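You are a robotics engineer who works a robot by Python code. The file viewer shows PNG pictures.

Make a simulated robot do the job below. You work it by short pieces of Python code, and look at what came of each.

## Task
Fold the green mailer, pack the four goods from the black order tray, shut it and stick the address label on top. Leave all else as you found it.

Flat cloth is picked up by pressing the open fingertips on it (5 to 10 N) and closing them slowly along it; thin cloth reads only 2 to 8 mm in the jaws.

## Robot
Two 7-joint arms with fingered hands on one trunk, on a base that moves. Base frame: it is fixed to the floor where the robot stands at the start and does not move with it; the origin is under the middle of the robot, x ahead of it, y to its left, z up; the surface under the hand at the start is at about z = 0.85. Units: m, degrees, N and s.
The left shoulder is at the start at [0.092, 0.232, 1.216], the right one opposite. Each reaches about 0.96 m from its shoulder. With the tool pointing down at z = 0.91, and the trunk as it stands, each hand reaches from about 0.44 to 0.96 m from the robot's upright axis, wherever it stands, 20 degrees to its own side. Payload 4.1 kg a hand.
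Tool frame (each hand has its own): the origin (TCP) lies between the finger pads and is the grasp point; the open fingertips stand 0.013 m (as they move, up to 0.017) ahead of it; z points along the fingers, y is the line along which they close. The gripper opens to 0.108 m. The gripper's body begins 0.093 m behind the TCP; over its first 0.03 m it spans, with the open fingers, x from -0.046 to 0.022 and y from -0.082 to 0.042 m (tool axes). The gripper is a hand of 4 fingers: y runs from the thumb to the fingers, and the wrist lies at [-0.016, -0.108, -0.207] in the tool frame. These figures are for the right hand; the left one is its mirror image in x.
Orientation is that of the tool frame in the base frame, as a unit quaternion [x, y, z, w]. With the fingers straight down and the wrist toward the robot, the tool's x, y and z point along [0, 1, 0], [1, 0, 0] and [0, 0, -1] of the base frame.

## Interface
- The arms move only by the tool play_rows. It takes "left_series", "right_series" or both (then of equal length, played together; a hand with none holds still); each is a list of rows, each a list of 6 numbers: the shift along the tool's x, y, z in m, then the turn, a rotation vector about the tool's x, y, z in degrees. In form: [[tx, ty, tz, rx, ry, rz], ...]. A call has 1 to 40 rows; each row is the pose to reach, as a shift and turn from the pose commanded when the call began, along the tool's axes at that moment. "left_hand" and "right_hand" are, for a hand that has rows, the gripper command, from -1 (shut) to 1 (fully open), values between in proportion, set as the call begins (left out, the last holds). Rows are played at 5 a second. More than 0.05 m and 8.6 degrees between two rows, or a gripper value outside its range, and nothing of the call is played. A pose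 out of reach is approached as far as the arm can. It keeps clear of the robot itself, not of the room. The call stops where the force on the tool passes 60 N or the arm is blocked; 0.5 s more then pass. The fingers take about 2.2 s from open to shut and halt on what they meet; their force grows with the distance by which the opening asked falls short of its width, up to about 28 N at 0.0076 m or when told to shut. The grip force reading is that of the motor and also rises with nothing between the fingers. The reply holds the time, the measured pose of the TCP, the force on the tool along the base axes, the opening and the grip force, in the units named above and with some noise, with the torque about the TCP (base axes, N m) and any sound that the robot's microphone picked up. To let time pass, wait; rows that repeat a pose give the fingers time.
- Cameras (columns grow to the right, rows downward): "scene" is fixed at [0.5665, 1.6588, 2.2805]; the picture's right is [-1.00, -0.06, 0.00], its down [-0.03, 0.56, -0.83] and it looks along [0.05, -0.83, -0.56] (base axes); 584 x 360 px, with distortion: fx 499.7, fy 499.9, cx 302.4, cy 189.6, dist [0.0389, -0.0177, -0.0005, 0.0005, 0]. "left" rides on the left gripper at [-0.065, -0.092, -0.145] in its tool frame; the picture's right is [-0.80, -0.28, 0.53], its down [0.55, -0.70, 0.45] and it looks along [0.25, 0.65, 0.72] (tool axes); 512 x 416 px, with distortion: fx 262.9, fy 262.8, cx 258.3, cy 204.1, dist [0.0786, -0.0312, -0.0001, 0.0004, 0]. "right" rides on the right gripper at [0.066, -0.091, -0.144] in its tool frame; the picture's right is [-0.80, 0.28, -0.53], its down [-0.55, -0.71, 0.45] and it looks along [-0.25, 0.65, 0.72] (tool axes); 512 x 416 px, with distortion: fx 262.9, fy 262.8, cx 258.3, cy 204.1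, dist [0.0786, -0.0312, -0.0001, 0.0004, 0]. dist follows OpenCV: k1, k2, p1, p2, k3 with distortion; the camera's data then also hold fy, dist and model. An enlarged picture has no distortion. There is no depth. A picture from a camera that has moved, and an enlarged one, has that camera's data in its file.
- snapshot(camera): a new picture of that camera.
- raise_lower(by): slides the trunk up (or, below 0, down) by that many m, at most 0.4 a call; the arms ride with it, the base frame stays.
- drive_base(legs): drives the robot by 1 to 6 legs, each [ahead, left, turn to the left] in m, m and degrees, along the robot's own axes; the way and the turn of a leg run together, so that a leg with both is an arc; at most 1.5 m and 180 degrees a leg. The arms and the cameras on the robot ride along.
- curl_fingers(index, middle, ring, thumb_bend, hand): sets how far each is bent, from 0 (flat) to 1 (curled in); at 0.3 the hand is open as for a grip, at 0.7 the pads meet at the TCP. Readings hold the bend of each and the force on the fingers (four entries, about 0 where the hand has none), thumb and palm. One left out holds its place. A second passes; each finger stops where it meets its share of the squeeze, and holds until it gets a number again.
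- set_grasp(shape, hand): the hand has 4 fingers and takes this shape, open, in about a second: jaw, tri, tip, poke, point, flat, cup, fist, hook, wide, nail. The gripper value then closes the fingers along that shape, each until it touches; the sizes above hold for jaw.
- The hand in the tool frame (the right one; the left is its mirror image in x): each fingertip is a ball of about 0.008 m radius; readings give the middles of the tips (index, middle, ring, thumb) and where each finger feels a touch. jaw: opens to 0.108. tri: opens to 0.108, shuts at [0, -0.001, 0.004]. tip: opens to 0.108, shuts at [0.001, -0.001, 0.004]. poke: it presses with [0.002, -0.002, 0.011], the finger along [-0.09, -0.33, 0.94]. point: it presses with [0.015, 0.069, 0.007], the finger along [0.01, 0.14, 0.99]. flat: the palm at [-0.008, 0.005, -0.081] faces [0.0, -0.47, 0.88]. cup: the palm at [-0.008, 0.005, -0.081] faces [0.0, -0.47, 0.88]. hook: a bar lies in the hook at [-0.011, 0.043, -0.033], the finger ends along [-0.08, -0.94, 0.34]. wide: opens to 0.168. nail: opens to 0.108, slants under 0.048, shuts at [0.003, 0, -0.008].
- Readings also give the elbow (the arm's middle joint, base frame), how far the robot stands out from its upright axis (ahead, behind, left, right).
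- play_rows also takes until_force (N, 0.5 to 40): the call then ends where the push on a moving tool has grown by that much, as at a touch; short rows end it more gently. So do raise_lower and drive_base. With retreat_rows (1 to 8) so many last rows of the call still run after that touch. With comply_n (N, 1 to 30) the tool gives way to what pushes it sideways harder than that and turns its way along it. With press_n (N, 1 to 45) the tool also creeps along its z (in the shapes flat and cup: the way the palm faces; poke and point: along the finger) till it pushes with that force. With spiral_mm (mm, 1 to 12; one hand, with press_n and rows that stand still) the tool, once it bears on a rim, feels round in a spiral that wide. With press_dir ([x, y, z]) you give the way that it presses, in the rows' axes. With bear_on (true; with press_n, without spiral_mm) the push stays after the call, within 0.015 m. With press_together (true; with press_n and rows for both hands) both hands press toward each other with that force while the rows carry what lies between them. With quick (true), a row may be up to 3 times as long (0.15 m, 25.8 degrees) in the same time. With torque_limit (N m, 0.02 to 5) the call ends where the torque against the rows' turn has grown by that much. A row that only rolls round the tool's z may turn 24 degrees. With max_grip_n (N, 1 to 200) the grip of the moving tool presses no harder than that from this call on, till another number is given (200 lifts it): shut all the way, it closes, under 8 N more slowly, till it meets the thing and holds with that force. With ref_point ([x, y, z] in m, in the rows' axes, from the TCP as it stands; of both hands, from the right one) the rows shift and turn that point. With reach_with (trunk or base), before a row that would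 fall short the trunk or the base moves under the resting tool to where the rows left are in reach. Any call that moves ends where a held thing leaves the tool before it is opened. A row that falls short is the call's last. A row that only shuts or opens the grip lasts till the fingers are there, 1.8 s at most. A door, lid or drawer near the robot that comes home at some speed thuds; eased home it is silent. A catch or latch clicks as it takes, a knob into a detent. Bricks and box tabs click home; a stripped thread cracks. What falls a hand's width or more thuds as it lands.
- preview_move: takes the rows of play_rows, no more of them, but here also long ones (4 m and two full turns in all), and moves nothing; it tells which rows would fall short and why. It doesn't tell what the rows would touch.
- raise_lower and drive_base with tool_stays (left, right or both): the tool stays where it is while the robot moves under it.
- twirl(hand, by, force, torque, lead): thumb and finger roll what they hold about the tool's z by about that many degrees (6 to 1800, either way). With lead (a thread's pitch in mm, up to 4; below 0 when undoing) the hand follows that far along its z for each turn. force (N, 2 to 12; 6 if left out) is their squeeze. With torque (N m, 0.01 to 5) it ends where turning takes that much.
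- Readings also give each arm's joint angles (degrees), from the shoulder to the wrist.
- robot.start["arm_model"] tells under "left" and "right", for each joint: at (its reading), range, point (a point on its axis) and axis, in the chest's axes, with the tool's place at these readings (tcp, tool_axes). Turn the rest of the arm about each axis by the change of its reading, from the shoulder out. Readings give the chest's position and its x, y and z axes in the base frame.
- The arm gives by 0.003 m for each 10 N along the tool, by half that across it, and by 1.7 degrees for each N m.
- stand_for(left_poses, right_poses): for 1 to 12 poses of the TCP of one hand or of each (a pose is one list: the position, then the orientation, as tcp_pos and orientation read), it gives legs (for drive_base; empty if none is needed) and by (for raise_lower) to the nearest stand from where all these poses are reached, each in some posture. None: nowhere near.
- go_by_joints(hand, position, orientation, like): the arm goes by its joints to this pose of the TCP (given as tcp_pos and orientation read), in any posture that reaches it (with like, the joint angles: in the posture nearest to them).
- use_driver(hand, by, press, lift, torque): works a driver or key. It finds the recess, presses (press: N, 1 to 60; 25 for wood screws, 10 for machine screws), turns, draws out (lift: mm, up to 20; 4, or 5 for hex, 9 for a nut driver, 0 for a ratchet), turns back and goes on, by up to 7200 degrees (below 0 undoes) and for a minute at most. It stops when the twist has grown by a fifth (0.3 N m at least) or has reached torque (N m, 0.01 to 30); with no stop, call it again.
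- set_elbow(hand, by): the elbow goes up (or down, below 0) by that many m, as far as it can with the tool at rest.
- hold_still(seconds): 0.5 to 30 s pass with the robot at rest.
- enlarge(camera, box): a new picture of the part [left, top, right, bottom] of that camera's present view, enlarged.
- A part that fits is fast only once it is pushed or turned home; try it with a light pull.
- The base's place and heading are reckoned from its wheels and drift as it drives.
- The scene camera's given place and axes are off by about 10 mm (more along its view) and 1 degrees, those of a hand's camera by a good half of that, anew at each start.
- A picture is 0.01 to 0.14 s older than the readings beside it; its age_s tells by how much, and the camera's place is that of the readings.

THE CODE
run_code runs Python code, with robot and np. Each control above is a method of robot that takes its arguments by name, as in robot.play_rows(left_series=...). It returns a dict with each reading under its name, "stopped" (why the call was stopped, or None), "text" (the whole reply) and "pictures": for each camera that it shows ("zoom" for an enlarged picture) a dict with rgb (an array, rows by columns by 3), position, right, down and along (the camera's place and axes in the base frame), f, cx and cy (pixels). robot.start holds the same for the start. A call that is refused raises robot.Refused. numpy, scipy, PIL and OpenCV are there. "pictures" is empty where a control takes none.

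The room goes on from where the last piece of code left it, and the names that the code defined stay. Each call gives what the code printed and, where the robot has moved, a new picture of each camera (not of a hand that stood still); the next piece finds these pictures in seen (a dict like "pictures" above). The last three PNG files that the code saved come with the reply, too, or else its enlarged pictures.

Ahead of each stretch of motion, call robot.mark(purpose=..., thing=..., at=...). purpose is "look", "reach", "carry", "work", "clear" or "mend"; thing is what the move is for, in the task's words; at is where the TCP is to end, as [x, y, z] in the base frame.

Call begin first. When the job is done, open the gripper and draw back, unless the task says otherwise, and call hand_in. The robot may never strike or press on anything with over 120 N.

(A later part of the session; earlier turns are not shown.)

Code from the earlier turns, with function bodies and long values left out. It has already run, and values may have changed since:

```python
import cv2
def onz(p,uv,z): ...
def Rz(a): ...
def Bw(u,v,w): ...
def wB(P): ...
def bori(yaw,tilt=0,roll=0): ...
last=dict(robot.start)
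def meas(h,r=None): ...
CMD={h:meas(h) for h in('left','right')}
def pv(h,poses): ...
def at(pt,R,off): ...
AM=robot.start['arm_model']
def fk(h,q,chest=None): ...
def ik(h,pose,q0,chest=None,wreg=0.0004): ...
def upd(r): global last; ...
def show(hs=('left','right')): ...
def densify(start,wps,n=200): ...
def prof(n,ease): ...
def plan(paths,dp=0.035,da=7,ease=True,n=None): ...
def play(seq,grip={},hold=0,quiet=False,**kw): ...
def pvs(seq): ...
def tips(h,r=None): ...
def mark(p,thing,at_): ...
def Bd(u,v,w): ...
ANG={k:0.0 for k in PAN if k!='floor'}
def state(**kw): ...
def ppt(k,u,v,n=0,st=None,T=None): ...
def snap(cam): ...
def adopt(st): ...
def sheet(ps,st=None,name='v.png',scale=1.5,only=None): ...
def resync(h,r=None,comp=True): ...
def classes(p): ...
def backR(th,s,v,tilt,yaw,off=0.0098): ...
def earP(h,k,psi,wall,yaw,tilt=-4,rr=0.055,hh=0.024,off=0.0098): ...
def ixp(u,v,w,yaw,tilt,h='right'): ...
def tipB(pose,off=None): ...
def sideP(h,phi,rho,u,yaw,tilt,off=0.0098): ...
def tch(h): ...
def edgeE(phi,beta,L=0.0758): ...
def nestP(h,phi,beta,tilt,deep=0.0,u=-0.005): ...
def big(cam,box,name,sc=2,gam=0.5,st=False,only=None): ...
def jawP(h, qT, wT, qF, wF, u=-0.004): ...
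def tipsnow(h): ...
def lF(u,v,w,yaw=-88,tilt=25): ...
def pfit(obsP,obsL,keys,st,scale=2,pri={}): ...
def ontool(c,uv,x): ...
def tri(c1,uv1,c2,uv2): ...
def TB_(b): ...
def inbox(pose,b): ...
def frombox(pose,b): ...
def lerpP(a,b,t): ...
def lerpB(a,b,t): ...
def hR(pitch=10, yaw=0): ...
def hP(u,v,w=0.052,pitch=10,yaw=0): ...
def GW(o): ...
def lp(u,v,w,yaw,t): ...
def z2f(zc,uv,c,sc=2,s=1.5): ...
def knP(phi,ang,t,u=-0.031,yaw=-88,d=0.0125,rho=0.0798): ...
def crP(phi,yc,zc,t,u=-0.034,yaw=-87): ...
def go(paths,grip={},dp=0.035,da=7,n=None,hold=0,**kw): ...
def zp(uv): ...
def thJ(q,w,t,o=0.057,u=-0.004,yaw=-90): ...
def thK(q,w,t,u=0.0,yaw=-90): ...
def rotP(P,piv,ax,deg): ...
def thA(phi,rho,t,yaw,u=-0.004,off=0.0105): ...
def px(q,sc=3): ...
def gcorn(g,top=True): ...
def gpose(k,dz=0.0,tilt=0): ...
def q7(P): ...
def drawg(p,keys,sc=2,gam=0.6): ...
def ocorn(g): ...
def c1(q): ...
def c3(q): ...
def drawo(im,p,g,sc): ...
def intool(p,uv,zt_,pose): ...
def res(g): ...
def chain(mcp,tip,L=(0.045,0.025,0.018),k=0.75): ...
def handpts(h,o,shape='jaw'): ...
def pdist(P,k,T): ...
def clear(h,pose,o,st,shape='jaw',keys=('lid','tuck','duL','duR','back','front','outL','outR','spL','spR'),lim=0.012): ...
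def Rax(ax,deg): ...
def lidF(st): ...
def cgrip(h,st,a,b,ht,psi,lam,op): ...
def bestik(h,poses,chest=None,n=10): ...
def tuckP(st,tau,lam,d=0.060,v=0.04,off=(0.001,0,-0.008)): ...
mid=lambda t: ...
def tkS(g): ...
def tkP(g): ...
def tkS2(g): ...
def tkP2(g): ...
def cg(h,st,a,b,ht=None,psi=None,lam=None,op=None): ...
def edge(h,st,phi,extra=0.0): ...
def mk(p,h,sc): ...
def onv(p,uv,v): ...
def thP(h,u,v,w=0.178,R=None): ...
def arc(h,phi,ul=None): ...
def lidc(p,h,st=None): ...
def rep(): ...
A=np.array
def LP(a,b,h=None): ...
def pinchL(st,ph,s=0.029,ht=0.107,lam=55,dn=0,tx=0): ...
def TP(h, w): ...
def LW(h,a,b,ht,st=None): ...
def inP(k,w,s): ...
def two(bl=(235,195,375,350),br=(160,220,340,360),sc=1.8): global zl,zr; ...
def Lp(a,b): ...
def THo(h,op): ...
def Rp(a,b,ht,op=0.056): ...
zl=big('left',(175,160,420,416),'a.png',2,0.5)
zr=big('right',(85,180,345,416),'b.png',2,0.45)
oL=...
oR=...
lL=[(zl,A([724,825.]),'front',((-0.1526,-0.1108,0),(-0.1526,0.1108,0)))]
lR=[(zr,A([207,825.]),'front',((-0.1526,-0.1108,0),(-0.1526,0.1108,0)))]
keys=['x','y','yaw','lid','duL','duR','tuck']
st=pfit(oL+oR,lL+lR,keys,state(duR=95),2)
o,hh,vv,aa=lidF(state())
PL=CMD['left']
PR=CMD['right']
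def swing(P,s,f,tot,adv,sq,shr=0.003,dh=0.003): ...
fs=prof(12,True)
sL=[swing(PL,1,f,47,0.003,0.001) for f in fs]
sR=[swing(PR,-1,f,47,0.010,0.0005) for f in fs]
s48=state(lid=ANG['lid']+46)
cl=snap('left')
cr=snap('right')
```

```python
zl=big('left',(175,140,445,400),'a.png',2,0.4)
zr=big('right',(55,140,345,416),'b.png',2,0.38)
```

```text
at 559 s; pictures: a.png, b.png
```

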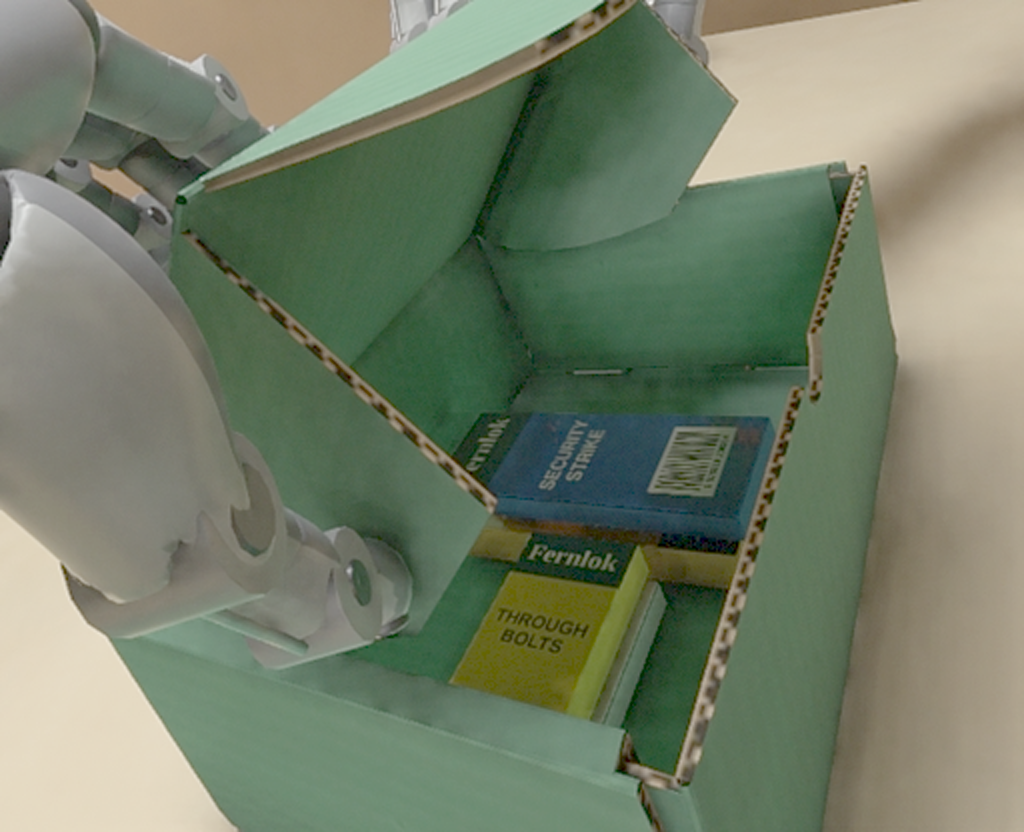

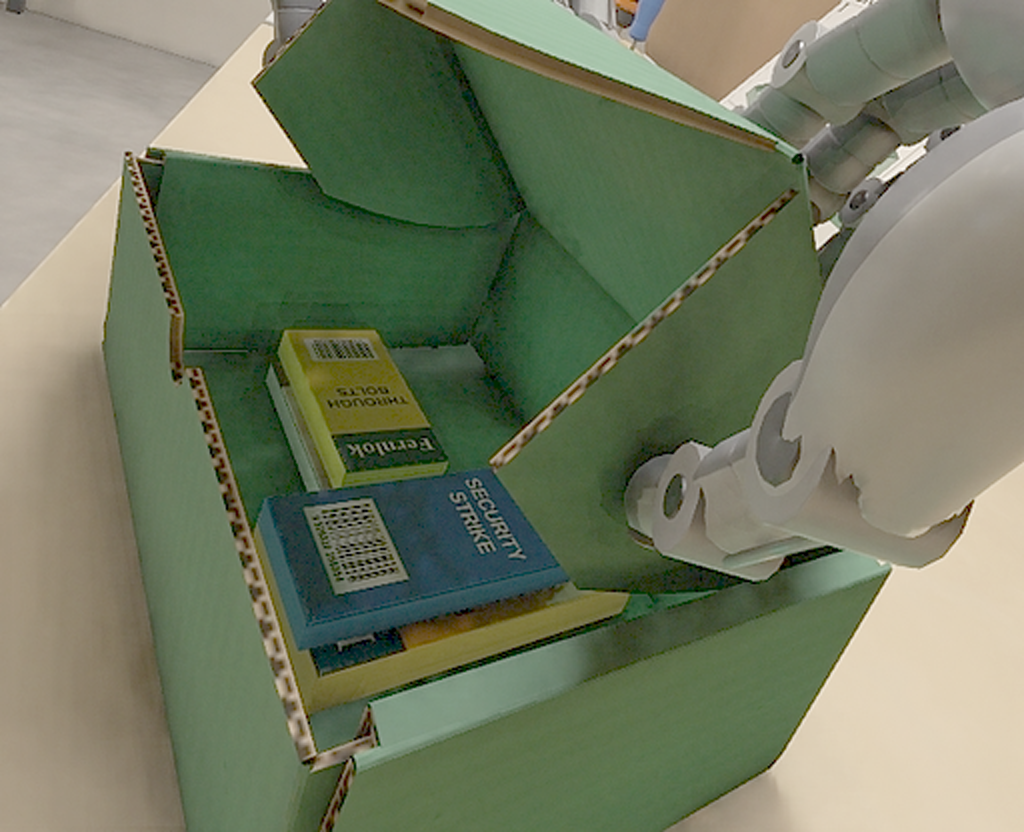

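```python
oL=[(zl,A([864,168.]),'front',(-0.1526,-0.1108,0)),(zl,A([681,782.]),'front',(-0.1526,0.1108,0)),(zl,A([187,233.]),'duL',(0.292,0.1025,0)),(zl,A([494,507.]),'duL',(0.2669,0.1705,0)),(zl,A([207,186.]),'tuck',(0.3005,0.098,0)),(zl,A([736,102.]),'duR',(0.2669,-0.1705,0.0013)),(zl,A([669,216.]),'duR',(0.2167,-0.1705,0.0013)),(zl,A([898,362.]),'floor',(-0.0765,-0.112,-0.0013)),(zl,A([545,52.]),'tuck',(0.367,0.087,0))]
oR=[(zr,A([772,768.]),'floor',(0.0765,-0.1145,-0.0013)),(zr,A([776,146.]),'tuck',(0.3005,-0.098,0)),(zr,A([793,192.]),'duR',(0.292,-0.1025,0)),(zr,A([494,465.]),'duR',(0.2669,-0.1705,0)),(zr,A([577,588.]),'duR',(0.2167,-0.1705,-0.0013)),(zr,A([129,154.]),'front',(-0.1526,0.1108,0)),(zr,A([308,761.]),'front',(-0.1526,-0.1108,0)),(zr,A([254,84.]),'duL',(0.2669,0.1705,0.0013)),(zr,A([324,193.]),'duL',(0.2167,0.1705,0.0013)),(zr,A([420,14.]),'tuck',(0.367,-0.087,0))]
keys=['x','y','yaw','lid','duL','duR','tuck','back','front']
st=pfit(oL+oR,[],keys,state(back=90,lid=41),2); sa=pfit(oL,[],keys,st,2); sb=pfit(oR,[],keys,st,2)
adopt(st); rep()
for nm,p in (('hinge',lidF(st)[0]),('fold',ppt('lid',0.2987,0)),('tip',ppt('tuck',0.3705,0)),('fronttop',ppt('front',-0.1526,0.03,0.00135))): print(nm,wB(p))
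```

```text
{'x': 0.5126, 'y': -0.2125, 'yaw': 0.6403, 'lid': 39.1453, 'duL': 96.5753, 'duR': 98.2981, 'tuck': 44.7667, 'back': 93.0859, 'front': 85.6639} [ -3.   7.  -2.  15. -11.   2.  -7.   1.  -5.   6.  -5.   4.  -4.   3.   1.   5.  22.  -1.   4.   6.   9.   0.  19.  -3.   9.  -3.   6.   1.   3.   3.   5.  13.   5.  -1.   7.   2. -18. -15.]
{'x': 0.5146, 'y': -0.216, 'yaw': -0.0159, 'lid': 40.4135, 'duL': 96.604, 'duR': 94.6414, 'tuck': 42.6037, 'back': 92.5481, 'front': 83.7691} [  4.   3.  -2.  -0.  -5.   0. -13.  -6.   1.   6.  -1.   2.  -0.  -2.  -0.   0.  11.  -5.]
{'x': 0.512, 'y': -0.2101, 'yaw': 1.0609, 'lid': 42.5338, 'duL': 91.7311, 'duR': 98.5781, 'tuck': 43.2574, 'back': 90.8047, 'front': 85.5122} [ -2.  -4.   0.   5.  11.   0.  11.  -3.   9.  -6.  -4.  -0.   2.   1.   1.  -1.   3.  -2. -17.  -7.]
left tips [[-0.0075, -0.0623, 0.0988], [-0.0154, -0.0506, 0.0841], [0.0565, 0.0054, 0.085]] touch [None, None, None, [0.0562, -0.0024, 0.0842]] [0.41, 0.42, 0.42, 0.44]
right tips [[-0.0069, -0.049, 0.0989], [-0.0147, -0.0388, 0.0859], [0.045, 0.0006, 0.0864]] touch [[-0.0003, -0.0498, 0.0993], None, None, [0.0442, -0.0062, 0.088]] [0.49, 0.5, 0.49, 0.52]
hinge [ 0.0713 -0.      0.0792]
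fold [-0.0263  0.      0.1867]
tip [-0.098  -0.      0.1905]
fronttop [-0.08    0.03    0.0783]
at 559 s; pictures: none, as the robot has not moved
```

```python
def stθ(th,back=86.5,**kw): return state(back=back,lid=th+90-back,duL=91,duR=91,**kw)
o,hh,vv,aa=lidF(state()); PL=CMD['left']; PR=CMD['right']; th0=ANG['back']-90+ANG['lid']; print(th0)
IXo=np.array(last['left_fingertips'][0]); errL=meas('left')[0]-PL[0]
def LI(th,back,ht=0.098,b=-0.030,pre=0.002,R=None):
    R=PL[1] if R is None else R
    return at(LW('left',-0.0082+pre,b,ht,stθ(th,back))-errL*0.5,R,IXo)
L1=rotP(PL,o,-vv,3.5); R1=rotP(PR,o,-vv,3.5)
RL=L1[1]
sL=[rotP(PL,o,-vv,1.5),L1,LI(46,92.5,b=-0.055,pre=0,R=RL),LI(46.5,92.5,b=-0.043,pre=0,R=RL),LI(47.5,92,b=-0.033,pre=0.001,R=RL),LI(49,91,pre=0.002,R=RL),LI(50.5,89.5,R=RL),LI(51.5,88,R=RL),LI(52,87.5,R=RL)]
THR=np.array([-0.007,-0.061,0.002]); RT=bori(0,0)
def RTk(th,ga,back=87.5,d=0.054,off=0.0095,v=0.022,R=None): return at(ppt('tuck',0.2987+d,v,-off,stθ(th,back,tuck=ga)),RT if R is None else R,THR)
sR=[rotP(PR,o,-vv,1.5),R1]+[(rotP(PR,o,-vv,a_)[0]-vv*x,R1[1]) for a_,x in ((4,0.004),(4.3,0.009),(4.3,0.014))]
print([wB(p[0]).round(4).tolist() for p in sL]); 
for p,t,b in ((sL[1],45.7,92.5),(sL[2],46,92.5),(sL[3],46.5,92.5),(sL[-1],52,87.5)): print('L',clear('left',p,0.076,stθ(t,b),lim=0.012))
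for t in (68,90): print('L',t,clear('left',LI(t,86,R=RL),0.076,stθ(t,86,tuck=92),lim=0.012))
W0=sR[-1]; Wend=RTk(52,44,off=0.016)
W1=(W0[0]+Bd(0,-0.022,0.03),lerpP(W0,Wend,0.08)[1]); W2=(Bw(-0.02,-0.10,0.205),lerpP(W0,Wend,0.4)[1]); W3=(Bw(-0.028,-0.02,0.205),lerpP(W0,Wend,0.85)[1])
D=densify(W0,[W1,W2,W3,Wend])
for p in D[::len(D)//12]+[D[-1]]: print(wB(p[0]).round(3),clear('right',p,0.108,stθ(51,89),lim=0.012))
def hh_(pl,ol,pr,or_):
    n1,P1,r1=handpts('left',ol); n2,P2,r2=handpts('right',or_); W1_=P1@pl[1].T+pl[0]; W2_=P2@pr[1].T+pr[0]
    d=np.linalg.norm(W1_[:,None]-W2_[None],axis=2)-r1[:,None]-r2[None]; i,j=np.unravel_index(d.argmin(),d.shape); return str(n1[i]),str(n2[j]),round(d.min()*1000,1)
for t,g in ((52,44),(53,70),(55,100),(60,102),(64,102)):
    p=RTk(t,g,86); print(t,g,wB(p[0]+p[1]@THR).round(4),'tip',wB(ppt('tuck',0.3705,0,0,stθ(t,86,tuck=g))).round(4),clear('right',p,0.108,stθ(t,86,tuck=g),lim=0.012),hh_(LI(t,86,R=RL),0.076,p,0.108))
```

```text
42.23113779926287
[[-0.0073, 0.0749, 0.1302], [-0.009, 0.0749, 0.1274], [-0.0081, 0.0837, 0.1275], [-0.0088, 0.0957, 0.127], [-0.01, 0.1057, 0.1251], [-0.0112, 0.1087, 0.1226], [-0.0109, 0.1087, 0.1208], [-0.01, 0.1087, 0.1195], [-0.0099, 0.1087, 0.1188]]
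L {'ixT/lid': -0.2, 'miT/lid': 8.6, 'palm/lid': 5.5, 'ix/tuck': 7.3, 'palm/tuck': 5.8, 'palm/duL': 9.6, 'thT/duL': -4.8, 'thT/outL': 10.9, 'thT/spL': 8.1}
L {'ixT/lid': 1.0, 'miT/lid': 9.7, 'palm/lid': 7.8, 'ix/tuck': 8.8, 'palm/tuck': 9.8, 'ix/duL': 11.9, 'palm/duL': 11.3, 'thT/duL': 4.0, 'thT/outL': 9.6, 'thT/spL': 8.2}
L {'ixT/lid': 1.0, 'miT/lid': 9.6}
L {'ixT/lid': -1.1, 'miT/lid': 6.1}
L 68 {'ixT/lid': -1.4, 'miT/lid': 1.5, 'riT/lid': 7.0, 'riT/duL': 9.8}
L 90 {'ixT/lid': -1.8, 'miT/lid': -5.1, 'riT/lid': -5.0, 'riT/duL': 1.0, 'riT/outL': 11.0, 'riT/spL': 5.6, 'th/table': 22.4}
[-0.007 -0.096  0.131] {}
[-0.007 -0.11   0.15 ] {}
[-0.009 -0.115  0.166] {}
[-0.013 -0.11   0.179] {}
[-0.016 -0.105  0.192] {}
[-0.02  -0.1    0.205] {}
[-0.022 -0.084  0.205] {}
[-0.023 -0.067  0.205] {'thT/tuck': 11.4}
[-0.025 -0.051  0.205] {}
[-0.027 -0.034  0.205] {}
[-0.028 -0.017  0.204] {}
[-0.029  0.004  0.193] {}
[-0.03   0.026  0.182] {'thT/tuck': 5.8}
[-0.03   0.029  0.181] {'thT/tuck': 4.8}
52 44 [-0.0882  0.022   0.1724] tip [-0.1049  0.      0.161 ] {'thT/tuck': 0.6} ('ix', 'ix', np.float64(30.1))
53 70 [-0.0855  0.022   0.1451] tip [-0.0952 -0.      0.1274] {'thT/tuck': 1.1} ('ix', 'ix', np.float64(29.6))
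55 100 [-0.0694  0.022   0.1175] tip [-0.0683  0.      0.0974] {'ixT/lid': 6.3, 'miT/lid': 6.3, 'riT/lid': 9.6, 'th/lid': 4.3, 'thT/tuck': 1.8} ('ix', 'ix', np.float64(23.6))
60 102 [-0.0705  0.022   0.1033] tip [-0.067   0.      0.0835] {'ixT/lid': -2.8, 'miT/lid': -2.8, 'riT/lid': 0.7, 'th/lid': -2.1, 'th/tuck': -2.9, 'thT/tuck': 2.0} ('ix', 'ix', np.float64(21.1))
64 102 [-0.0718  0.022   0.0927] tip [-0.0669 -0.      0.0731] {'ixT/lid': -4.9, 'miT/lid': -4.9, 'riT/lid': -6.3, 'th/lid': -5.4, 'th/tuck': -6.5, 'thT/tuck': 2.0, 'thT/front': 8.7} ('ix', 'ix', np.float64(19.5))
at 559 s; pictures: none, as the robot has not moved
```

```python
sR1=[rotP(PR,o,-vv,a_) for a_ in (1.5,3.5,4.2,4.5,4.5,4.5)]
sL1=sL[:5]+[LI(48.5,91.8,pre=0.002,R=RL)]
print(pvs({'left':sL1,'right':sR1}))
mark('work','lid of the green mailer',sL1[-1][0])
r=play({'left':sL1,'right':sR1}); s_=stθ(47.5,92)
print(lidc(tips('left'),'left',s_).tolist(),last.get('left_touch'))
if not r['stopped']:
    W0=CMD['right']; Wend=RTk(52,44,off=0.016,R=bori(0,5))
    W1=(W0[0]+Bd(0,-0.024,0.028),lerpP(W0,Wend,0.08)[1]); W2=(Bw(-0.02,-0.10,0.21),lerpP(W0,Wend,0.4)[1]); W3=(Bw(-0.028,-0.02,0.212),lerpP(W0,Wend,0.85)[1])
    sR2=plan({'right':[W1,W2,W3,Wend]},dp=0.025,da=7)['right']; n=len(sR2)
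    sL2=[LI(t,b,R=RL) for t,b in zip(np.interp(range(n),[0,7],[49.2,52]),np.interp(range(n),[0,7],[91.3,88]))]
    print(n,pvs({'left':sL2,'right':sR2}))
```

```text
['every row is in reach']
t 560.4 stopped: None
left B [-0.0129  0.1102  0.1219] err [-1.2876  1.47   -1.2823] F [1.0, 0.1, 1.0] M [-0.03, 0.03, -0.01] w 0.0767 ff [1.3, 0.0, 0.0, 0.0, 0.0, 0.0]
right B [-0.0106 -0.0824  0.1312] err [-3.13   -0.611   0.8967] F [0.2, -0.7, 1.2] M [0.02, -0.01, -0.08] w 0.0558 ff [2.1, 0.1, 0.0, 0.0, 1.4, 0.1]
["left joints allow a turn about the tool's z of: [310.0, -80.0]", "right joints allow a turn about the tool's z of: [80.0, -310.0]"]
[[-0.004, -0.0293, 0.0979], [-0.0106, -0.0179, 0.0825], [-0.0216, -0.0068, 0.0727], [0.0612, 0.0377, 0.0854]] [[-0.012, 0.0432, 0.0071], None, None, None]
13 ['right hand would fall short: row 10, 11, 12, 13 (row 10: joint 2, 4 at its end (1 is at the shoulder); short by 0.007 m and 2.0 degrees; another posture of the arm reaches the last pose; with reach_with the robot looks for a place from which the rows are in reach)']
at 560 s; pictures: scene, right, left
```

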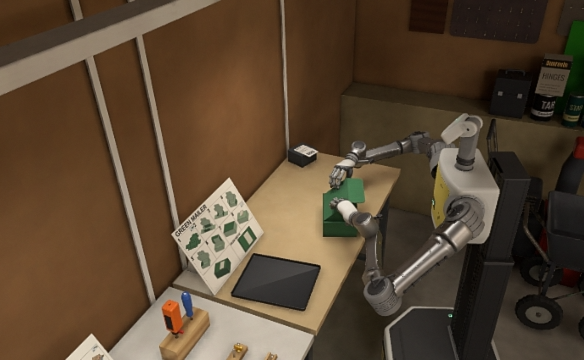

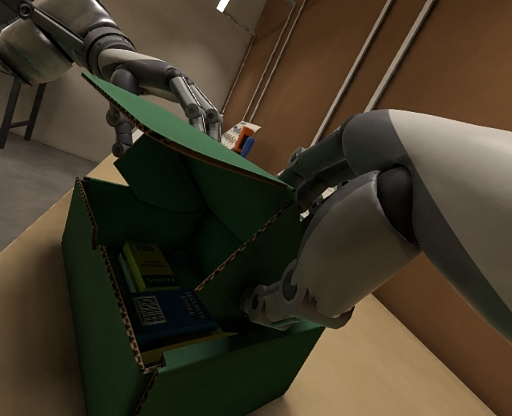

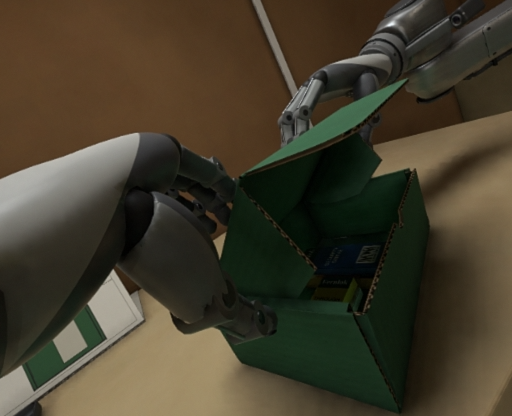

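```python
def tuckpath(yaw,t0,t1):
    return [RTk(t,g,86.5,R=bori(yaw,tl)) for t,g,tl in zip((52,52,53,54,55,58,61,64),(40,55,70,85,99,101,102,102),np.linspace(t0,t1,8))]
for yaw,t0,t1 in ((0,-8,12),(-25,-5,14),(-40,0,16),(20,-8,12)):
    tp=tuckpath(yaw,t0,t1)
    W2=(Bw(-0.02,-0.10,0.21),lerpP(W0,tp[0],0.4)[1])
    print(yaw,pv('right',[W2]+tp).split('\n')[0][:230])
    print('   ',clear('right',tp[4],0.108,stθ(55,86.5,tuck=99),lim=0.008),clear('right',tp[-1],0.108,stθ(64,86.5,tuck=102),lim=0.008))
tp=tuckpath(0,0,12); ch=np.array(last['chest position'])
lab=[(Bw(-0.05,-0.02,0.10),bori(y_,80)@Rz(180)) for y_ in (0,30)]
for dz in (0,0.08,0.14,0.2):
    b=bestik('right',[W0,W2]+tp,ch+[0,0,dz],n=1); bl=bestik('left',[CMD['left'],LI(90,86,R=RL)],ch+[0,0,dz],n=1)
    print(dz,np.round(b[1:3],1),b[3][[2,-1]].round(0).tolist(),'L',np.round(bl[1:3],1))
print(robot.stand_for(left_poses=[q7(CMD['left']),q7(LI(90,86,R=RL))],right_poses=[q7(p) for p in tp]))
```

```text
0 right hand would fall short: row 6, 7, 8, 9 (row 6: joint 1, 2, 4 at its end (1 is at the shoulder); short by 0.008 m and 2.0 degrees; another posture of the arm reaches the last pose; with reach_with the robot looks for a place f
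    {'thT/tuck': 1.7} {'th/lid': 5.3, 'thT/tuck': 1.8}
-25 right hand would fall short: row 2, 3, 4, 5, 6, 7, 8, 9 (row 2: joint 2, 4 at its end (1 is at the shoulder); short by 0.05 m and 25.0 degrees; another posture of the arm reaches the last pose; with reach_with the robot looks for 
    {'riT/lid': 7.7, 'thT/tuck': 1.6} {'th/lid': 5.1, 'thT/tuck': 1.7}
-40 right hand would fall short: row 2, 3, 4, 5, 6, 7, 8, 9 (row 2: joint 1, 4 at its end (1 is at the shoulder); short by 0.077 m and 48.0 degrees; another posture of the arm reaches the last pose; with reach_with the robot looks for
    {'miT/lid': 4.2, 'riT/lid': 0.5, 'thT/tuck': 1.5} {'miT/lid': 5.2, 'riT/lid': 3.2, 'th/lid': 5.6, 'thT/tuck': 1.7}
20 right hand would fall short: row 2, 3, 4, 5, 6, 7, 8, 9 (row 2: joint 7 at its end (1 is at the shoulder); short by 0.115 m and 25.0 degrees; another posture of the arm reaches the last pose; with reach_with the robot looks for a 
    {'ixT/lid': 4.9, 'thT/tuck': 1.6} {'ixT/lid': 6.0, 'th/lid': 7.4, 'thT/tuck': 1.7}
0 [16.9  0. ] [[-49.0, 147.0, 43.0, 144.0, 50.0, -50.0, 113.0], [-66.0, 147.0, 39.0, 143.0, 12.0, -58.0, 131.0]] L [ 0.  17.3]
0.08 [13.2  0. ] [[118.0, 60.0, -147.0, 144.0, 21.0, -51.0, 134.0], [100.0, 53.0, -147.0, 141.0, -3.0, -75.0, 146.0]] L [ 0.  25.7]
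0.14 [0.4 0. ] [[32.0, 53.0, -55.0, 144.0, 21.0, -97.0, 78.0], [22.0, 51.0, -63.0, 134.0, -7.0, -82.0, 79.0]] L [ 0.  33.5]
0.2 [0.1 5.4] [[39.0, 59.0, -74.0, 139.0, 14.0, -84.0, 90.0], [29.0, 54.0, -79.0, 126.0, -12.0, -75.0, 94.0]] L [ 0.  42.2]
{'stopped': None, 'text': 'legs: []\nby: 0.0', 'legs': [], 'by': 0.0, 'pictures': {}}
at 560 s; pictures: scene
```

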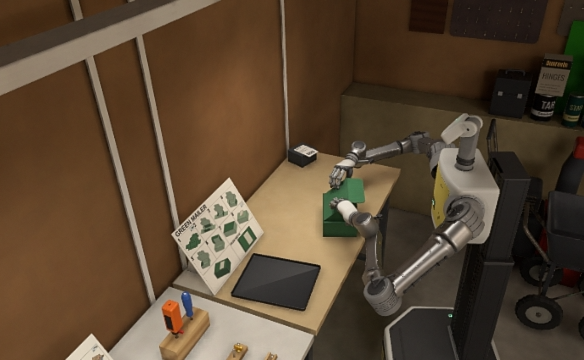

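```python
def palmup(yaw,p):
    z=np.array([np.cos(np.radians(p)),0,-np.sin(np.radians(p))]); y=np.array([-np.sin(np.radians(p)),0,-np.cos(np.radians(p))])
    return Rz(yaw)@np.c_[np.cross(y,z),y,z]
cs=snap('scene')
for uv in ((540,330),(575,300),(500,345),(470,335)): print(uv,onz(cs,np.array(uv,float),0.0).round(2))
tp=tuckpath(0,-4,12); W2=(Bw(-0.02,-0.10,0.21),lerpP(W0,tp[0],0.4)[1])
up=(Bw(-0.03,-0.05,0.2),bori(0,10))
def chainik(h,poses,ch,q0=None,start=None):
    lo,hi=np.array(AM[h]['range']).T; q=np.array(last[h+'_joint angles']) if q0 is None else q0; c0=np.array(last['chest position'])
    if q0 is None:
        for f in np.linspace(0,1,6): q,_,_=ik(h,CMD[h],q,c0+(ch-c0)*f)
    D=densify(start or CMD[h],poses); D=D[::max(1,len(D)//30)]+[D[-1]]; e=0; m=99
    for P in D:
        q,ep,ea=ik(h,P,q,ch); e=max(e,ep*1000+ea); m=min(m,(q-lo).min(),(hi-q).min())
    return round(e,1),round(m,1),q
for d in ((0,0,0.2),(-0.12,0,0),(-0.10,0,0.08),(-0.15,0,0.05)):
    ch=np.array(last['chest position'])+d
    a=chainik('right',[W2]+tp,ch); l=chainik('left',[LI(90,86,R=RL)],ch)
    print(d,'tuck',a[:2],a[2].round(0),'L',l[:2])
    for yw in (0,25):
        gp=(np.array([0.645,-0.715,0.912]),palmup(-40+yw,10)); pp=(Bw(-0.05,-0.02,0.115),palmup(yw,20))
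        b=bestik('right',[gp,lerpP(gp,pp,0.33),lerpP(gp,pp,0.66),pp],ch,n=8); print('    label',yw,np.round(b[1:3],1),b[3][0].round(0),b[3][-1].round(0))
```

```text
(540, 330) [[-0.65 -0.34  0.  ]]
(575, 300) [[-0.93 -0.58  0.  ]]
(500, 345) [[-0.39 -0.23  0.  ]]
(470, 335) [[-0.25 -0.29  0.  ]]
(0, 0, 0.2) tuck (np.float64(0.1), np.float64(6.3)) [  57.   57. -113.  127.  -11.  -76.  121.] L (np.float64(0.0), np.float64(42.7))
    label 0 [ 0.1 10.6] [  16.   49.  -28.   64.   15.  -42. -114.] [   1.   42.  -51.  133.   -4.  -83. -117.]
    label 25 [ 0.2 18.5] [ 17.  59. -32.  44. -81.  20. -27.] [   0.   54.  -26.  125. -144.   62.   20.]
(-0.12, 0, 0) tuck (np.float64(43.0), np.float64(0.0)) [ 114.   56. -143.  128.   13.  -51.  138.] L (np.float64(0.0), np.float64(37.0))
    label 0 [ 0.1 19.4] [  53.   66.  -53.   45. -121.   45.   40.] [  58.   66.  -55.  125. -126.   81.   70.]
    label 25 [ 0.2 23.2] [ 42.  68. -42.  41. -90.  37. -12.] [  46.   74.  -46.  121. -114.   63.   33.]
(-0.1, 0, 0.08) tuck (np.float64(0.2), np.float64(0.0)) [ 101.   53. -141.  126.    4.  -58.  142.] L (np.float64(0.0), np.float64(41.3))
    label 0 [ 0.1 18.7] [  48.   63.  -55.   42. -122.   38.   44.] [  48.   63.  -58.  125. -138.   78.   72.]
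    label 25 [ 0.2 22.9] [ 36.  63. -41.  37. -85.  30. -18.] [  35.   69.  -44.  121. -125.   61.   33.]
(-0.15, 0, 0.05) tuck (np.float64(35.6), np.float64(0.0)) [ 107.   52. -142.  119.   10.  -49.  140.] L (np.float64(0.0), np.float64(47.3))
    label 0 [ 0.2 21.6] [  57.   55.  -61.   24. -110.   36.   29.] [  59.   64.  -63.  117. -131.   73.   70.]
    label 25 [ 0.3 18.7] [ 48.  56. -46.  21. -79.  34. -29.] [  47.   70.  -52.  114. -118.   58.   31.]
at 560 s; pictures: none, as the robot has not moved
```

```python
mark('reach','tuck of the green mailer',meas('right')[0])
pl0,pr0=meas('left'),meas('right')
r=upd(robot.raise_lower(by=0.21,tool_stays='both')); print(r['stopped'],r['time'])
print((meas('left')[0]-pl0[0])*1000,(meas('right')[0]-pr0[0])*1000); show()
print(last['left_joint angles'],last['right_joint angles'],last['chest position'])
print(r['text'][:300])
```

```text
None 564.2
[-0.2  0.   0.6] [ 0.9  0.6 -0.7]
left B [-0.0131  0.1102  0.1225] err [-1.4876  1.47   -0.6823] F [0.8, 0.9, 0.6] M [-0.07, 0.01, 0.05] w 0.0763 ff [1.4, 0.0, 0.1, 0.0, 0.0, 0.0]
right B [-0.0097 -0.0818  0.1305] err [-2.23   -0.011   0.1967] F [0.8, 0.0, 0.0] M [-0.02, 0.06, 0.03] w 0.0556 ff [0.6, 0.0, 0.0, 0.0, 1.4, 0.0]
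[25.5, 29.7, -69.6, 100.4, -21.6, -12.2, 68.2] [-1.6, 50.2, -21.0, 86.1, -42.6, 47.5, 85.8] [0.0036, -0.0024, 1.3999]
time: 564.2
left_tcp_pos: [0.4982, -0.1025, 0.972]
left_orientation: [0.9, 0.29, 0.007, 0.326]
left_force: [0.8, 0.9, 0.6]
left_moment: [-0.07, 0.01, 0.05]
left_grip_width: 0.0763
left_finger_force: 0.0
left_shape: jaw
left_bend: [0.42, 0.42, 0.42, 0.42]
left_finger forces: [1.4, 0.0, 0.1, 0.0, 0.0,
at 564 s; pictures: scene
```

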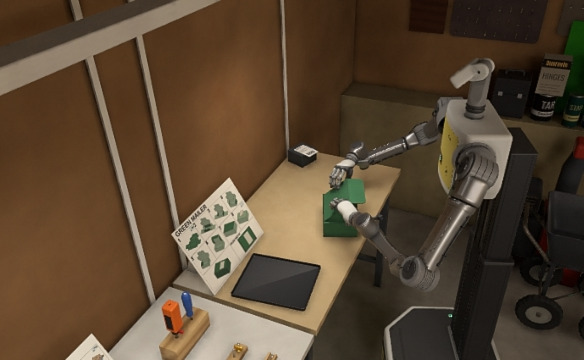

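```python
for h in ('left','right'):
    t=tipsnow(h); c=np.array(last[h+'_fingertips'])@CMD[h][1].T+CMD[h][0]; print(h,'preview-CMD',((t-c).mean(0)*1000).round(1),'preview-meas',((t-tips(h)).mean(0)*1000).round(1))
W0=CMD['right']; Wend=RTk(52,44,off=0.016,R=bori(0,-2))
W1=(W0[0]+Bd(0,-0.024,0.028),lerpP(W0,Wend,0.08)[1]); W2=(Bw(-0.02,-0.10,0.21),lerpP(W0,Wend,0.4)[1]); W3=(Bw(-0.028,-0.02,0.208),lerpP(W0,Wend,0.85)[1])
sR2=plan({'right':[W1,W2,W3,Wend]},dp=0.025,da=7)['right']; n=len(sR2)
sL2=[LI(t,b,R=RL) for t,b in zip(np.interp(range(n),[0,7],[49.2,52]),np.interp(range(n),[0,7],[91.3,88]))]
tp=tuckpath(0,-2,12)
print(pv('right',sR2+tp).split('\n')[0]); print(pvs({'left':sL2,'right':sR2}))
for p in sR2: print(wB(p[0]).round(3),clear('right',p,0.108,stθ(50,90),lim=0.012))
```

```text
left preview-CMD [-1.8  0.9 -0.3] preview-meas [-0.4 -0.7  0.4]
right preview-CMD [-1.7  0.2 -0.3] preview-meas [ 0.5  0.2 -0.5]
every row is in reach
['every row is in reach']
[-0.007 -0.09   0.14 ] {}
[-0.007 -0.103  0.155] {}
[-0.011 -0.104  0.172] {}
[-0.015 -0.102  0.188] {}
[-0.019 -0.101  0.205] {}
[-0.021 -0.088  0.21 ] {}
[-0.023 -0.07   0.209] {}
[-0.025 -0.052  0.209] {}
[-0.027 -0.033  0.208] {}
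[-0.028 -0.015  0.205] {}
[-0.029  0.006  0.193] {}
[-0.03   0.021  0.183] {'thT/tuck': 5.6}
[-0.03   0.029  0.179] {'thT/tuck': 2.0}
at 564 s; pictures: scene
```

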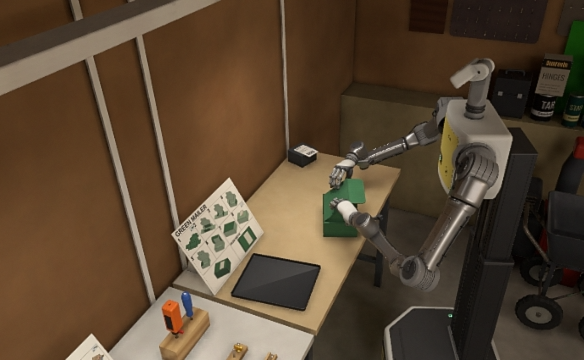

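```python
resync('left',comp=False); resync('right',comp=False); errL=np.zeros(3)
W0=CMD['right']; Wend=RTk(52,44,off=0.020,R=bori(0,-2))
W1=(W0[0]+Bd(0,-0.024,0.028),lerpP(W0,Wend,0.08)[1]); W2=(Bw(-0.02,-0.10,0.212),lerpP(W0,Wend,0.4)[1]); W3=(Bw(-0.028,-0.02,0.21),lerpP(W0,Wend,0.85)[1])
sR2=plan({'right':[W1,W2,W3,Wend]},dp=0.025,da=7)['right']; n=len(sR2)
sL2=[LI(t,b,R=RL,pre=0.003) for t,b in zip(np.interp(range(n),[0,7],[49.2,52]),np.interp(range(n),[0,7],[91.3,88]))]
mark('reach','tuck of the green mailer',Wend[0])
r=play({'left':sL2,'right':sR2},{'right':1.0})
adopt(stθ(52,88,tuck=44)); rep()
cl=snap('left'); cr=snap('right'); sheet([cl,cr],state(),'v.png',1.9)
```

```text
t 567.7 stopped: None
left B [-0.0115  0.1095  0.1196] err [ 0.2284 -0.487   1.3768] F [1.4, -0.6, 2.3] M [-0.13, -0.05, 0.05] w 0.0761 ff [3.2, 0.0, 0.0, 0.0, 0.0, 0.1]
right B [-0.029   0.0288  0.184 ] err [ 1.2363 -0.2107  1.2144] F [0.5, 0.0, 0.2] M [-0.02, -0.01, 0.02] w 0.1045 ff [0.1, 0.0, 0.0, 0.0, 0.0, 0.0]
["left joints allow a turn about the tool's z of: [230.0, -90.0]", "right joints allow a turn about the tool's z of: [70.0, -360.0]"]
left tips [[-0.006, -0.028, 0.098], [-0.0128, -0.0185, 0.0832], [0.0587, 0.0369, 0.0917]] touch [[-0.0011, -0.0286, 0.098], None, None, None] [0.42, 0.42, 0.42, 0.42]
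right tips [[-0.0494, -0.1402, 0.0977], [-0.0495, -0.122, 0.0961], [0.021, -0.1236, 0.1962]] touch [None, None, None, None] [0.3, 0.3, 0.3, 0.32]
at 568 s; pictures: scene, right, left, v.png
```

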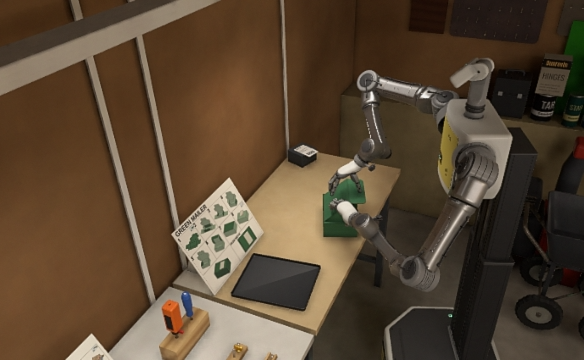

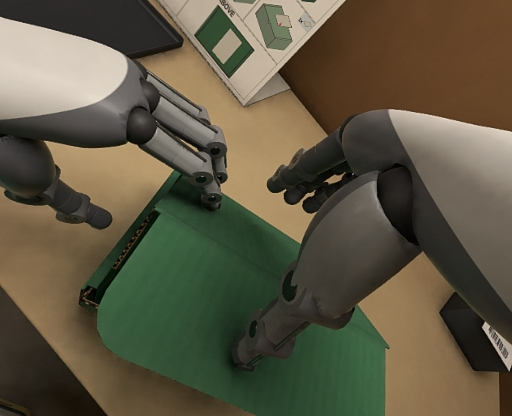

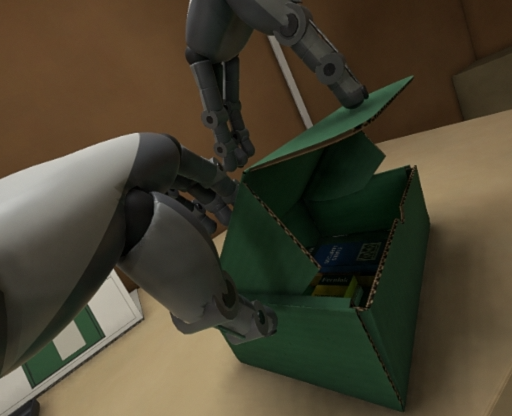

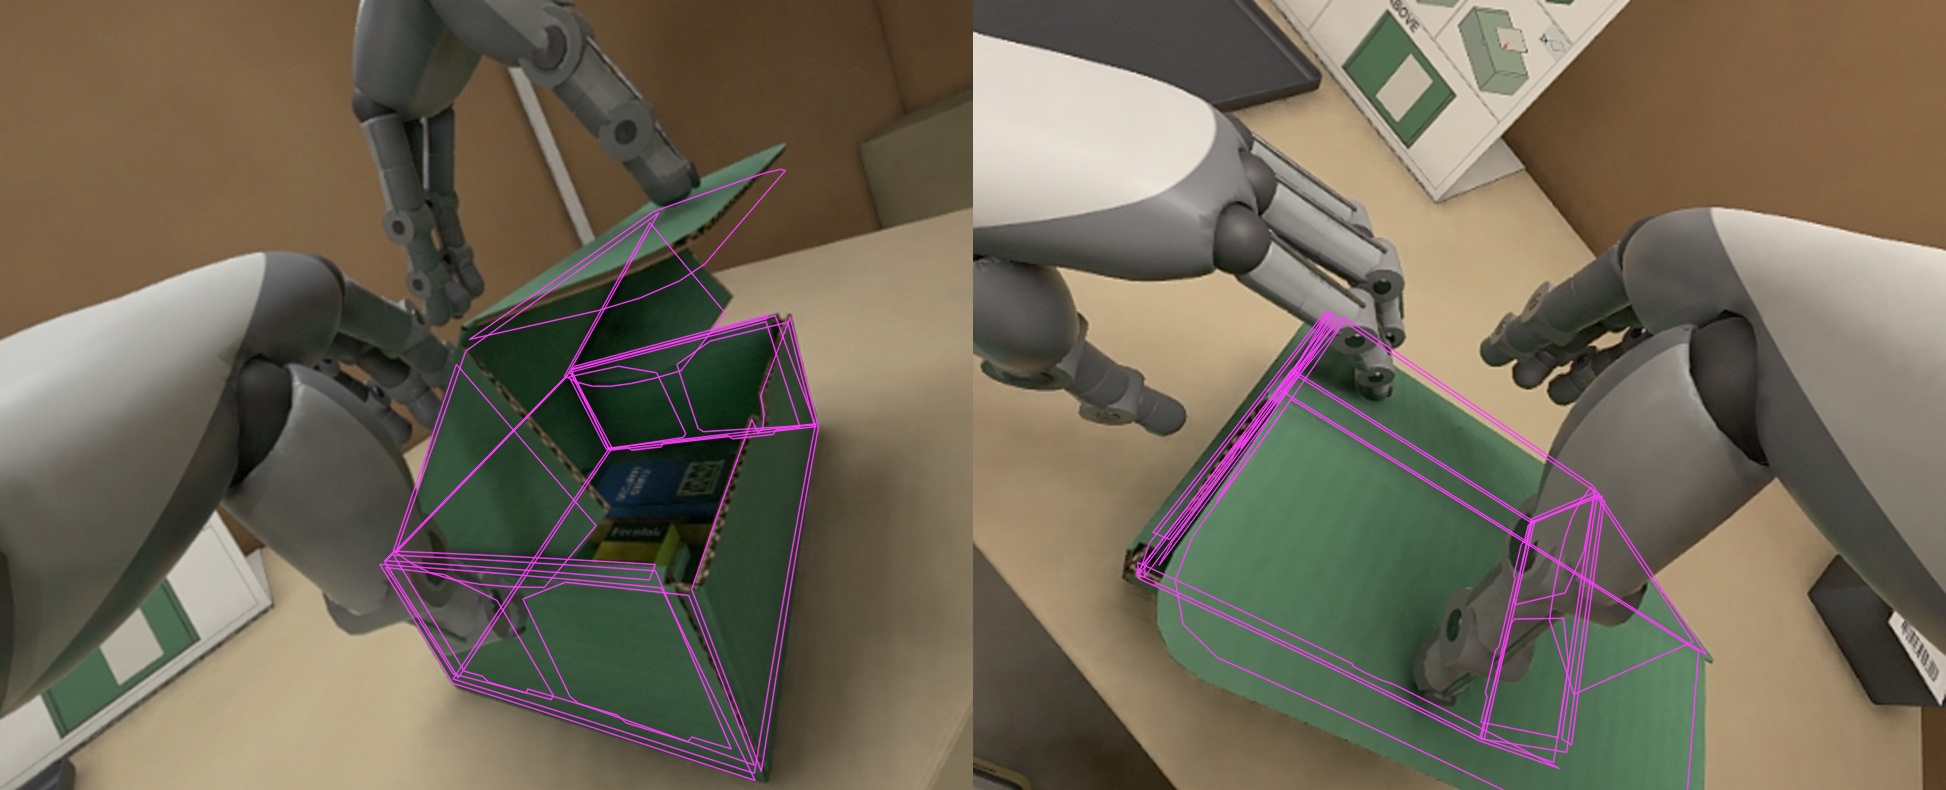

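```python
zl=big('left',(190,60,460,416),'a.png',2.4,0.42)
zr=big('right',(175,0,310,90),'b.png',2,0.8)
```

```text
at 568 s; pictures: a.png, b.png
```

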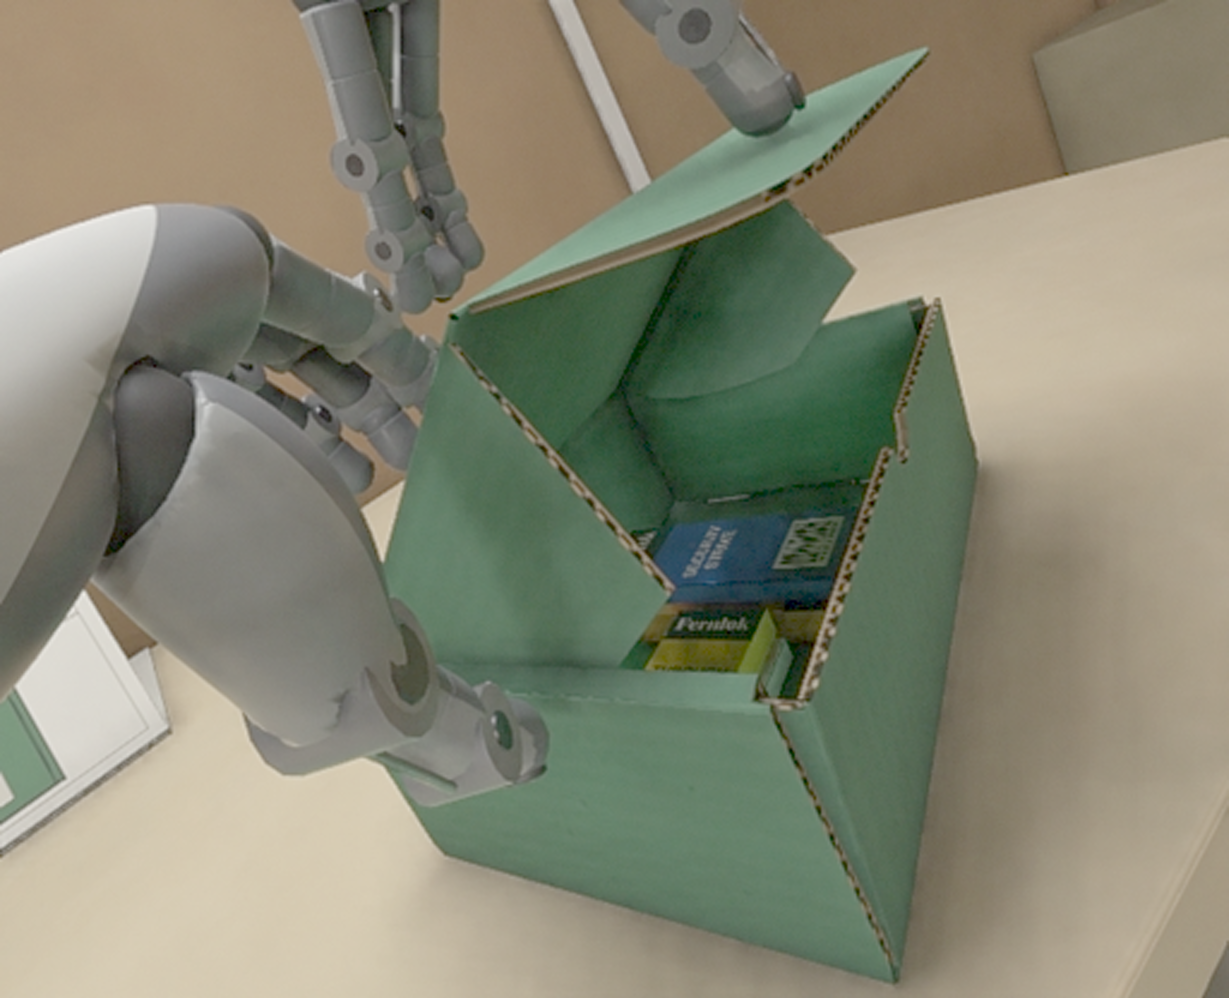

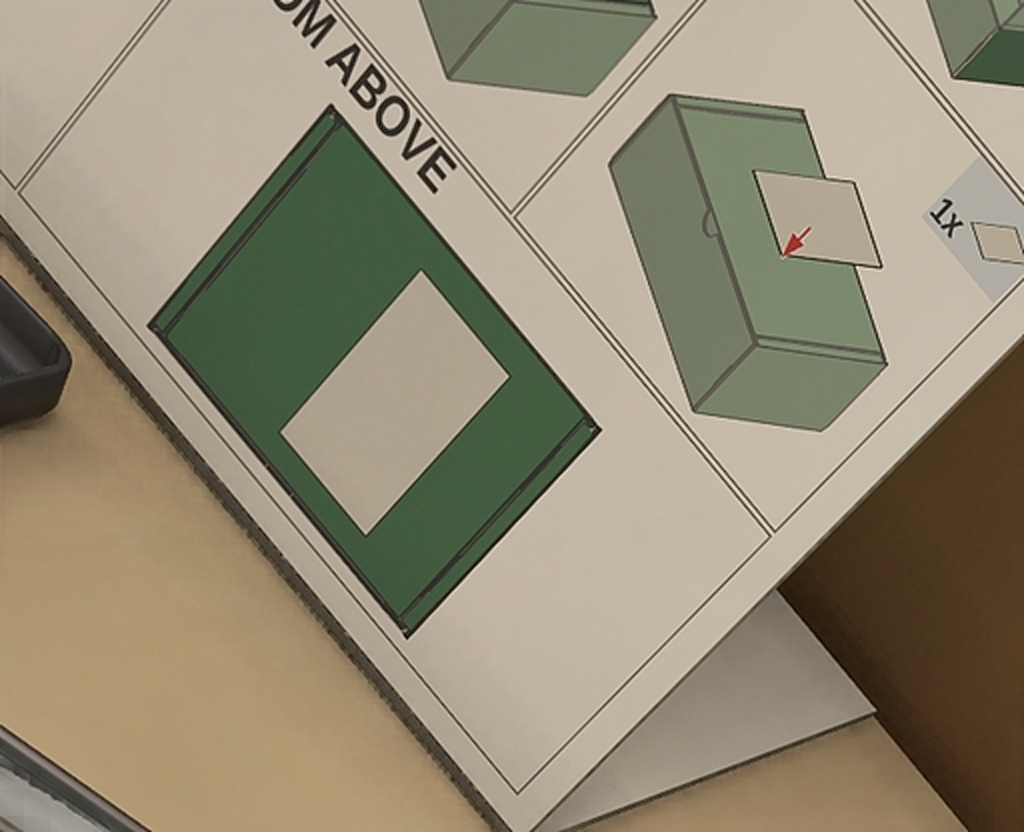

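```python
k=2/2.4
oL=[(zl,A([938,300.])*k,'front',(-0.1526,-0.1108,0)),(zl,A([806,703.])*k,'front',(-0.1526,0.1108,0)),(zl,A([455,347.])*k,'duL',(0.292,0.1025,0)),(zl,A([672,591.])*k,'duL',(0.2669,0.1705,0)),(zl,A([471,307.])*k,'tuck',(0.3005,0.098,0)),(zl,A([855,270.])*k,'duR',(0.2669,-0.1705,0.0013)),(zl,A([797,363.])*k,'duR',(0.2167,-0.1705,0.0013)),(zl,A([979,465.])*k,'floor',(-0.0765,-0.112,-0.0013)),(zl,A([768,196.])*k,'tuck',(0.367,0.087,0)),(zl,A([897,981.])*k,'floor',(-0.0765,0.1145,-0.0013)),(zl,A([445,854.])*k,'floor',(0.0765,0.1145,-0.0013)),(zl,A([926,50.])*k,'tuck',(0.369,-0.083,0))]
st=pfit(oL,[],['x','y','yaw','lid','duL','duR','tuck','back','front'],state(),2); adopt(st); rep()
print('theta',st['back']-90+st['lid'])
for nm,p in (('hinge',lidF(st)[0]),('fold',ppt('lid',0.2987,0)),('tip',ppt('tuck',0.3705,0)),('fronttop',ppt('front',-0.1526,0.03,0.00135))): print(nm,wB(p))
print(inP('tuck',tips('right')[3],st), last['right_fingertips'])
Hm=cv2.getPerspectiveTransform(np.float32([[331,105],[601,430],[408,637],[148,326]]),np.float32([[0.077,0.1145],[0.077,-0.1145],[-0.077,-0.1145],[-0.077,0.1145]]))
lc=cv2.perspectiveTransform(np.float32([[[421,270],[510,377],[365,535],[280,431]]]),Hm)[0]; print(lc.round(4),lc.mean(0))
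```

```text
{'x': 0.511, 'y': -0.2136, 'yaw': 0.9584, 'lid': 48.5492, 'duL': 90.579, 'duR': 83.8375, 'tuck': 41.3947, 'back': 91.2225, 'front': 84.7978} [ 2. -0. -1. -1. -6. -1. -6. -4.  1.  5. -1.  1. -4. -2.  2. -1.  9. -5. -0.  1. -3. -4. -1.  3.]
left tips [[-0.0064, -0.027, 0.0932], [-0.0137, -0.0176, 0.0787], [0.0579, 0.038, 0.0841]] touch [[-0.0014, -0.0276, 0.093], None, None, None] [0.42, 0.42, 0.42, 0.42]
right tips [[-0.0496, -0.141, 0.0947], [-0.0497, -0.1228, 0.0932], [0.0247, -0.1251, 0.1906]] touch [None, None, None, None] [0.3, 0.3, 0.3, 0.32]
theta 49.77171754708429
hinge [ 0.0738 -0.      0.0793]
fold [-0.037  -0.      0.1731]
tip [-0.1088  0.      0.1716]
fronttop [-0.0811  0.03    0.0783]
[ 0.3491  0.0226 -0.0114] [[0.0087, 0.0609, 0.0037], [-0.0095, 0.0622, 0.0045], [-0.0264, 0.0623, 0.0009], [-0.0075, -0.0603, 0.0024]]
[[ 0.0579  0.018 ]
 [ 0.0579 -0.0579]
 [-0.0586 -0.0571]
 [-0.0578  0.0184]] [-0.0001 -0.0197]
at 568 s; pictures: none, as the robot has not moved
```

```python
resync_needed=False
PL=CMD['left']; s_now=state(); ix0=LW('left',-0.0064,-0.027,0.0932,s_now)
def LD(th,back): return (PL[0]+LW('left',-0.0064,-0.027,0.0932,stθ(th,back))-ix0,PL[1])
fs=np.array(prof(13,True))
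ths=49.8+5*fs; bks=91.2-3.5*fs**1.5; gas=42+63*fs; tls=-2+9*fs**2
sL=[LD(t,b) for t,b in zip(ths,bks)]; sR=[RTk(t,g,b,d=0.0515,off=0.009,R=bori(0,tl)) for t,b,g,tl in zip(ths,bks,gas,tls)]
print(pvs({'left':sL,'right':sR}),clear('right',sR[-1],0.106,stθ(ths[-1],bks[-1],tuck=105),lim=0.01))
mark('work','tuck of the green mailer',sR[-1][0])
r=play({'left':sL,'right':sR})
adopt(stθ(ths[-1],bks[-1],tuck=102)); rep()
zl=big('left',(190,60,460,416),'a.png',2.4,0.42)
cr=snap('right'); sheet([cr],state(),'v.png',1.9)
```

```text
['every row is in reach'] {'th/lid': 5.5, 'thT/tuck': 0.4}
t 570.7 stopped: None
left B [-0.0117  0.1118  0.1119] err [-1.5202  0.7239 -0.1533] F [0.0, -0.3, 1.0] M [-0.04, 0.03, 0.01] w 0.0748 ff [0.6, 0.1, 0.0, 0.2, 0.0, 0.0]
right B [-0.0059  0.0299  0.1287] err [0.0811 0.8709 1.5204] F [-1.7, -0.3, 1.7] M [-0.03, 0.12, 0.04] w 0.1033 ff [0.0, 0.0, 0.0, 0.0, 2.5, 0.0]
["left joints allow a turn about the tool's z of: [250.0, -90.0]", "right joints allow a turn about the tool's z of: [70.0, -360.0]"]
left tips [[-0.0056, -0.0256, 0.092], [-0.0101, -0.0165, 0.0787], [0.0606, 0.0394, 0.0903]] touch [[0.0025, -0.0262, 0.0929], None, None, None] [0.42, 0.42, 0.42, 0.42]
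right tips [[-0.0296, -0.1411, 0.0497], [-0.0299, -0.1229, 0.0482], [0.0498, -0.125, 0.1423]] touch [None, None, None, [0.0504, -0.1253, 0.1354]] [0.3, 0.3, 0.3, 0.34]
at 571 s; pictures: scene, right, left, a.png, v.png
```

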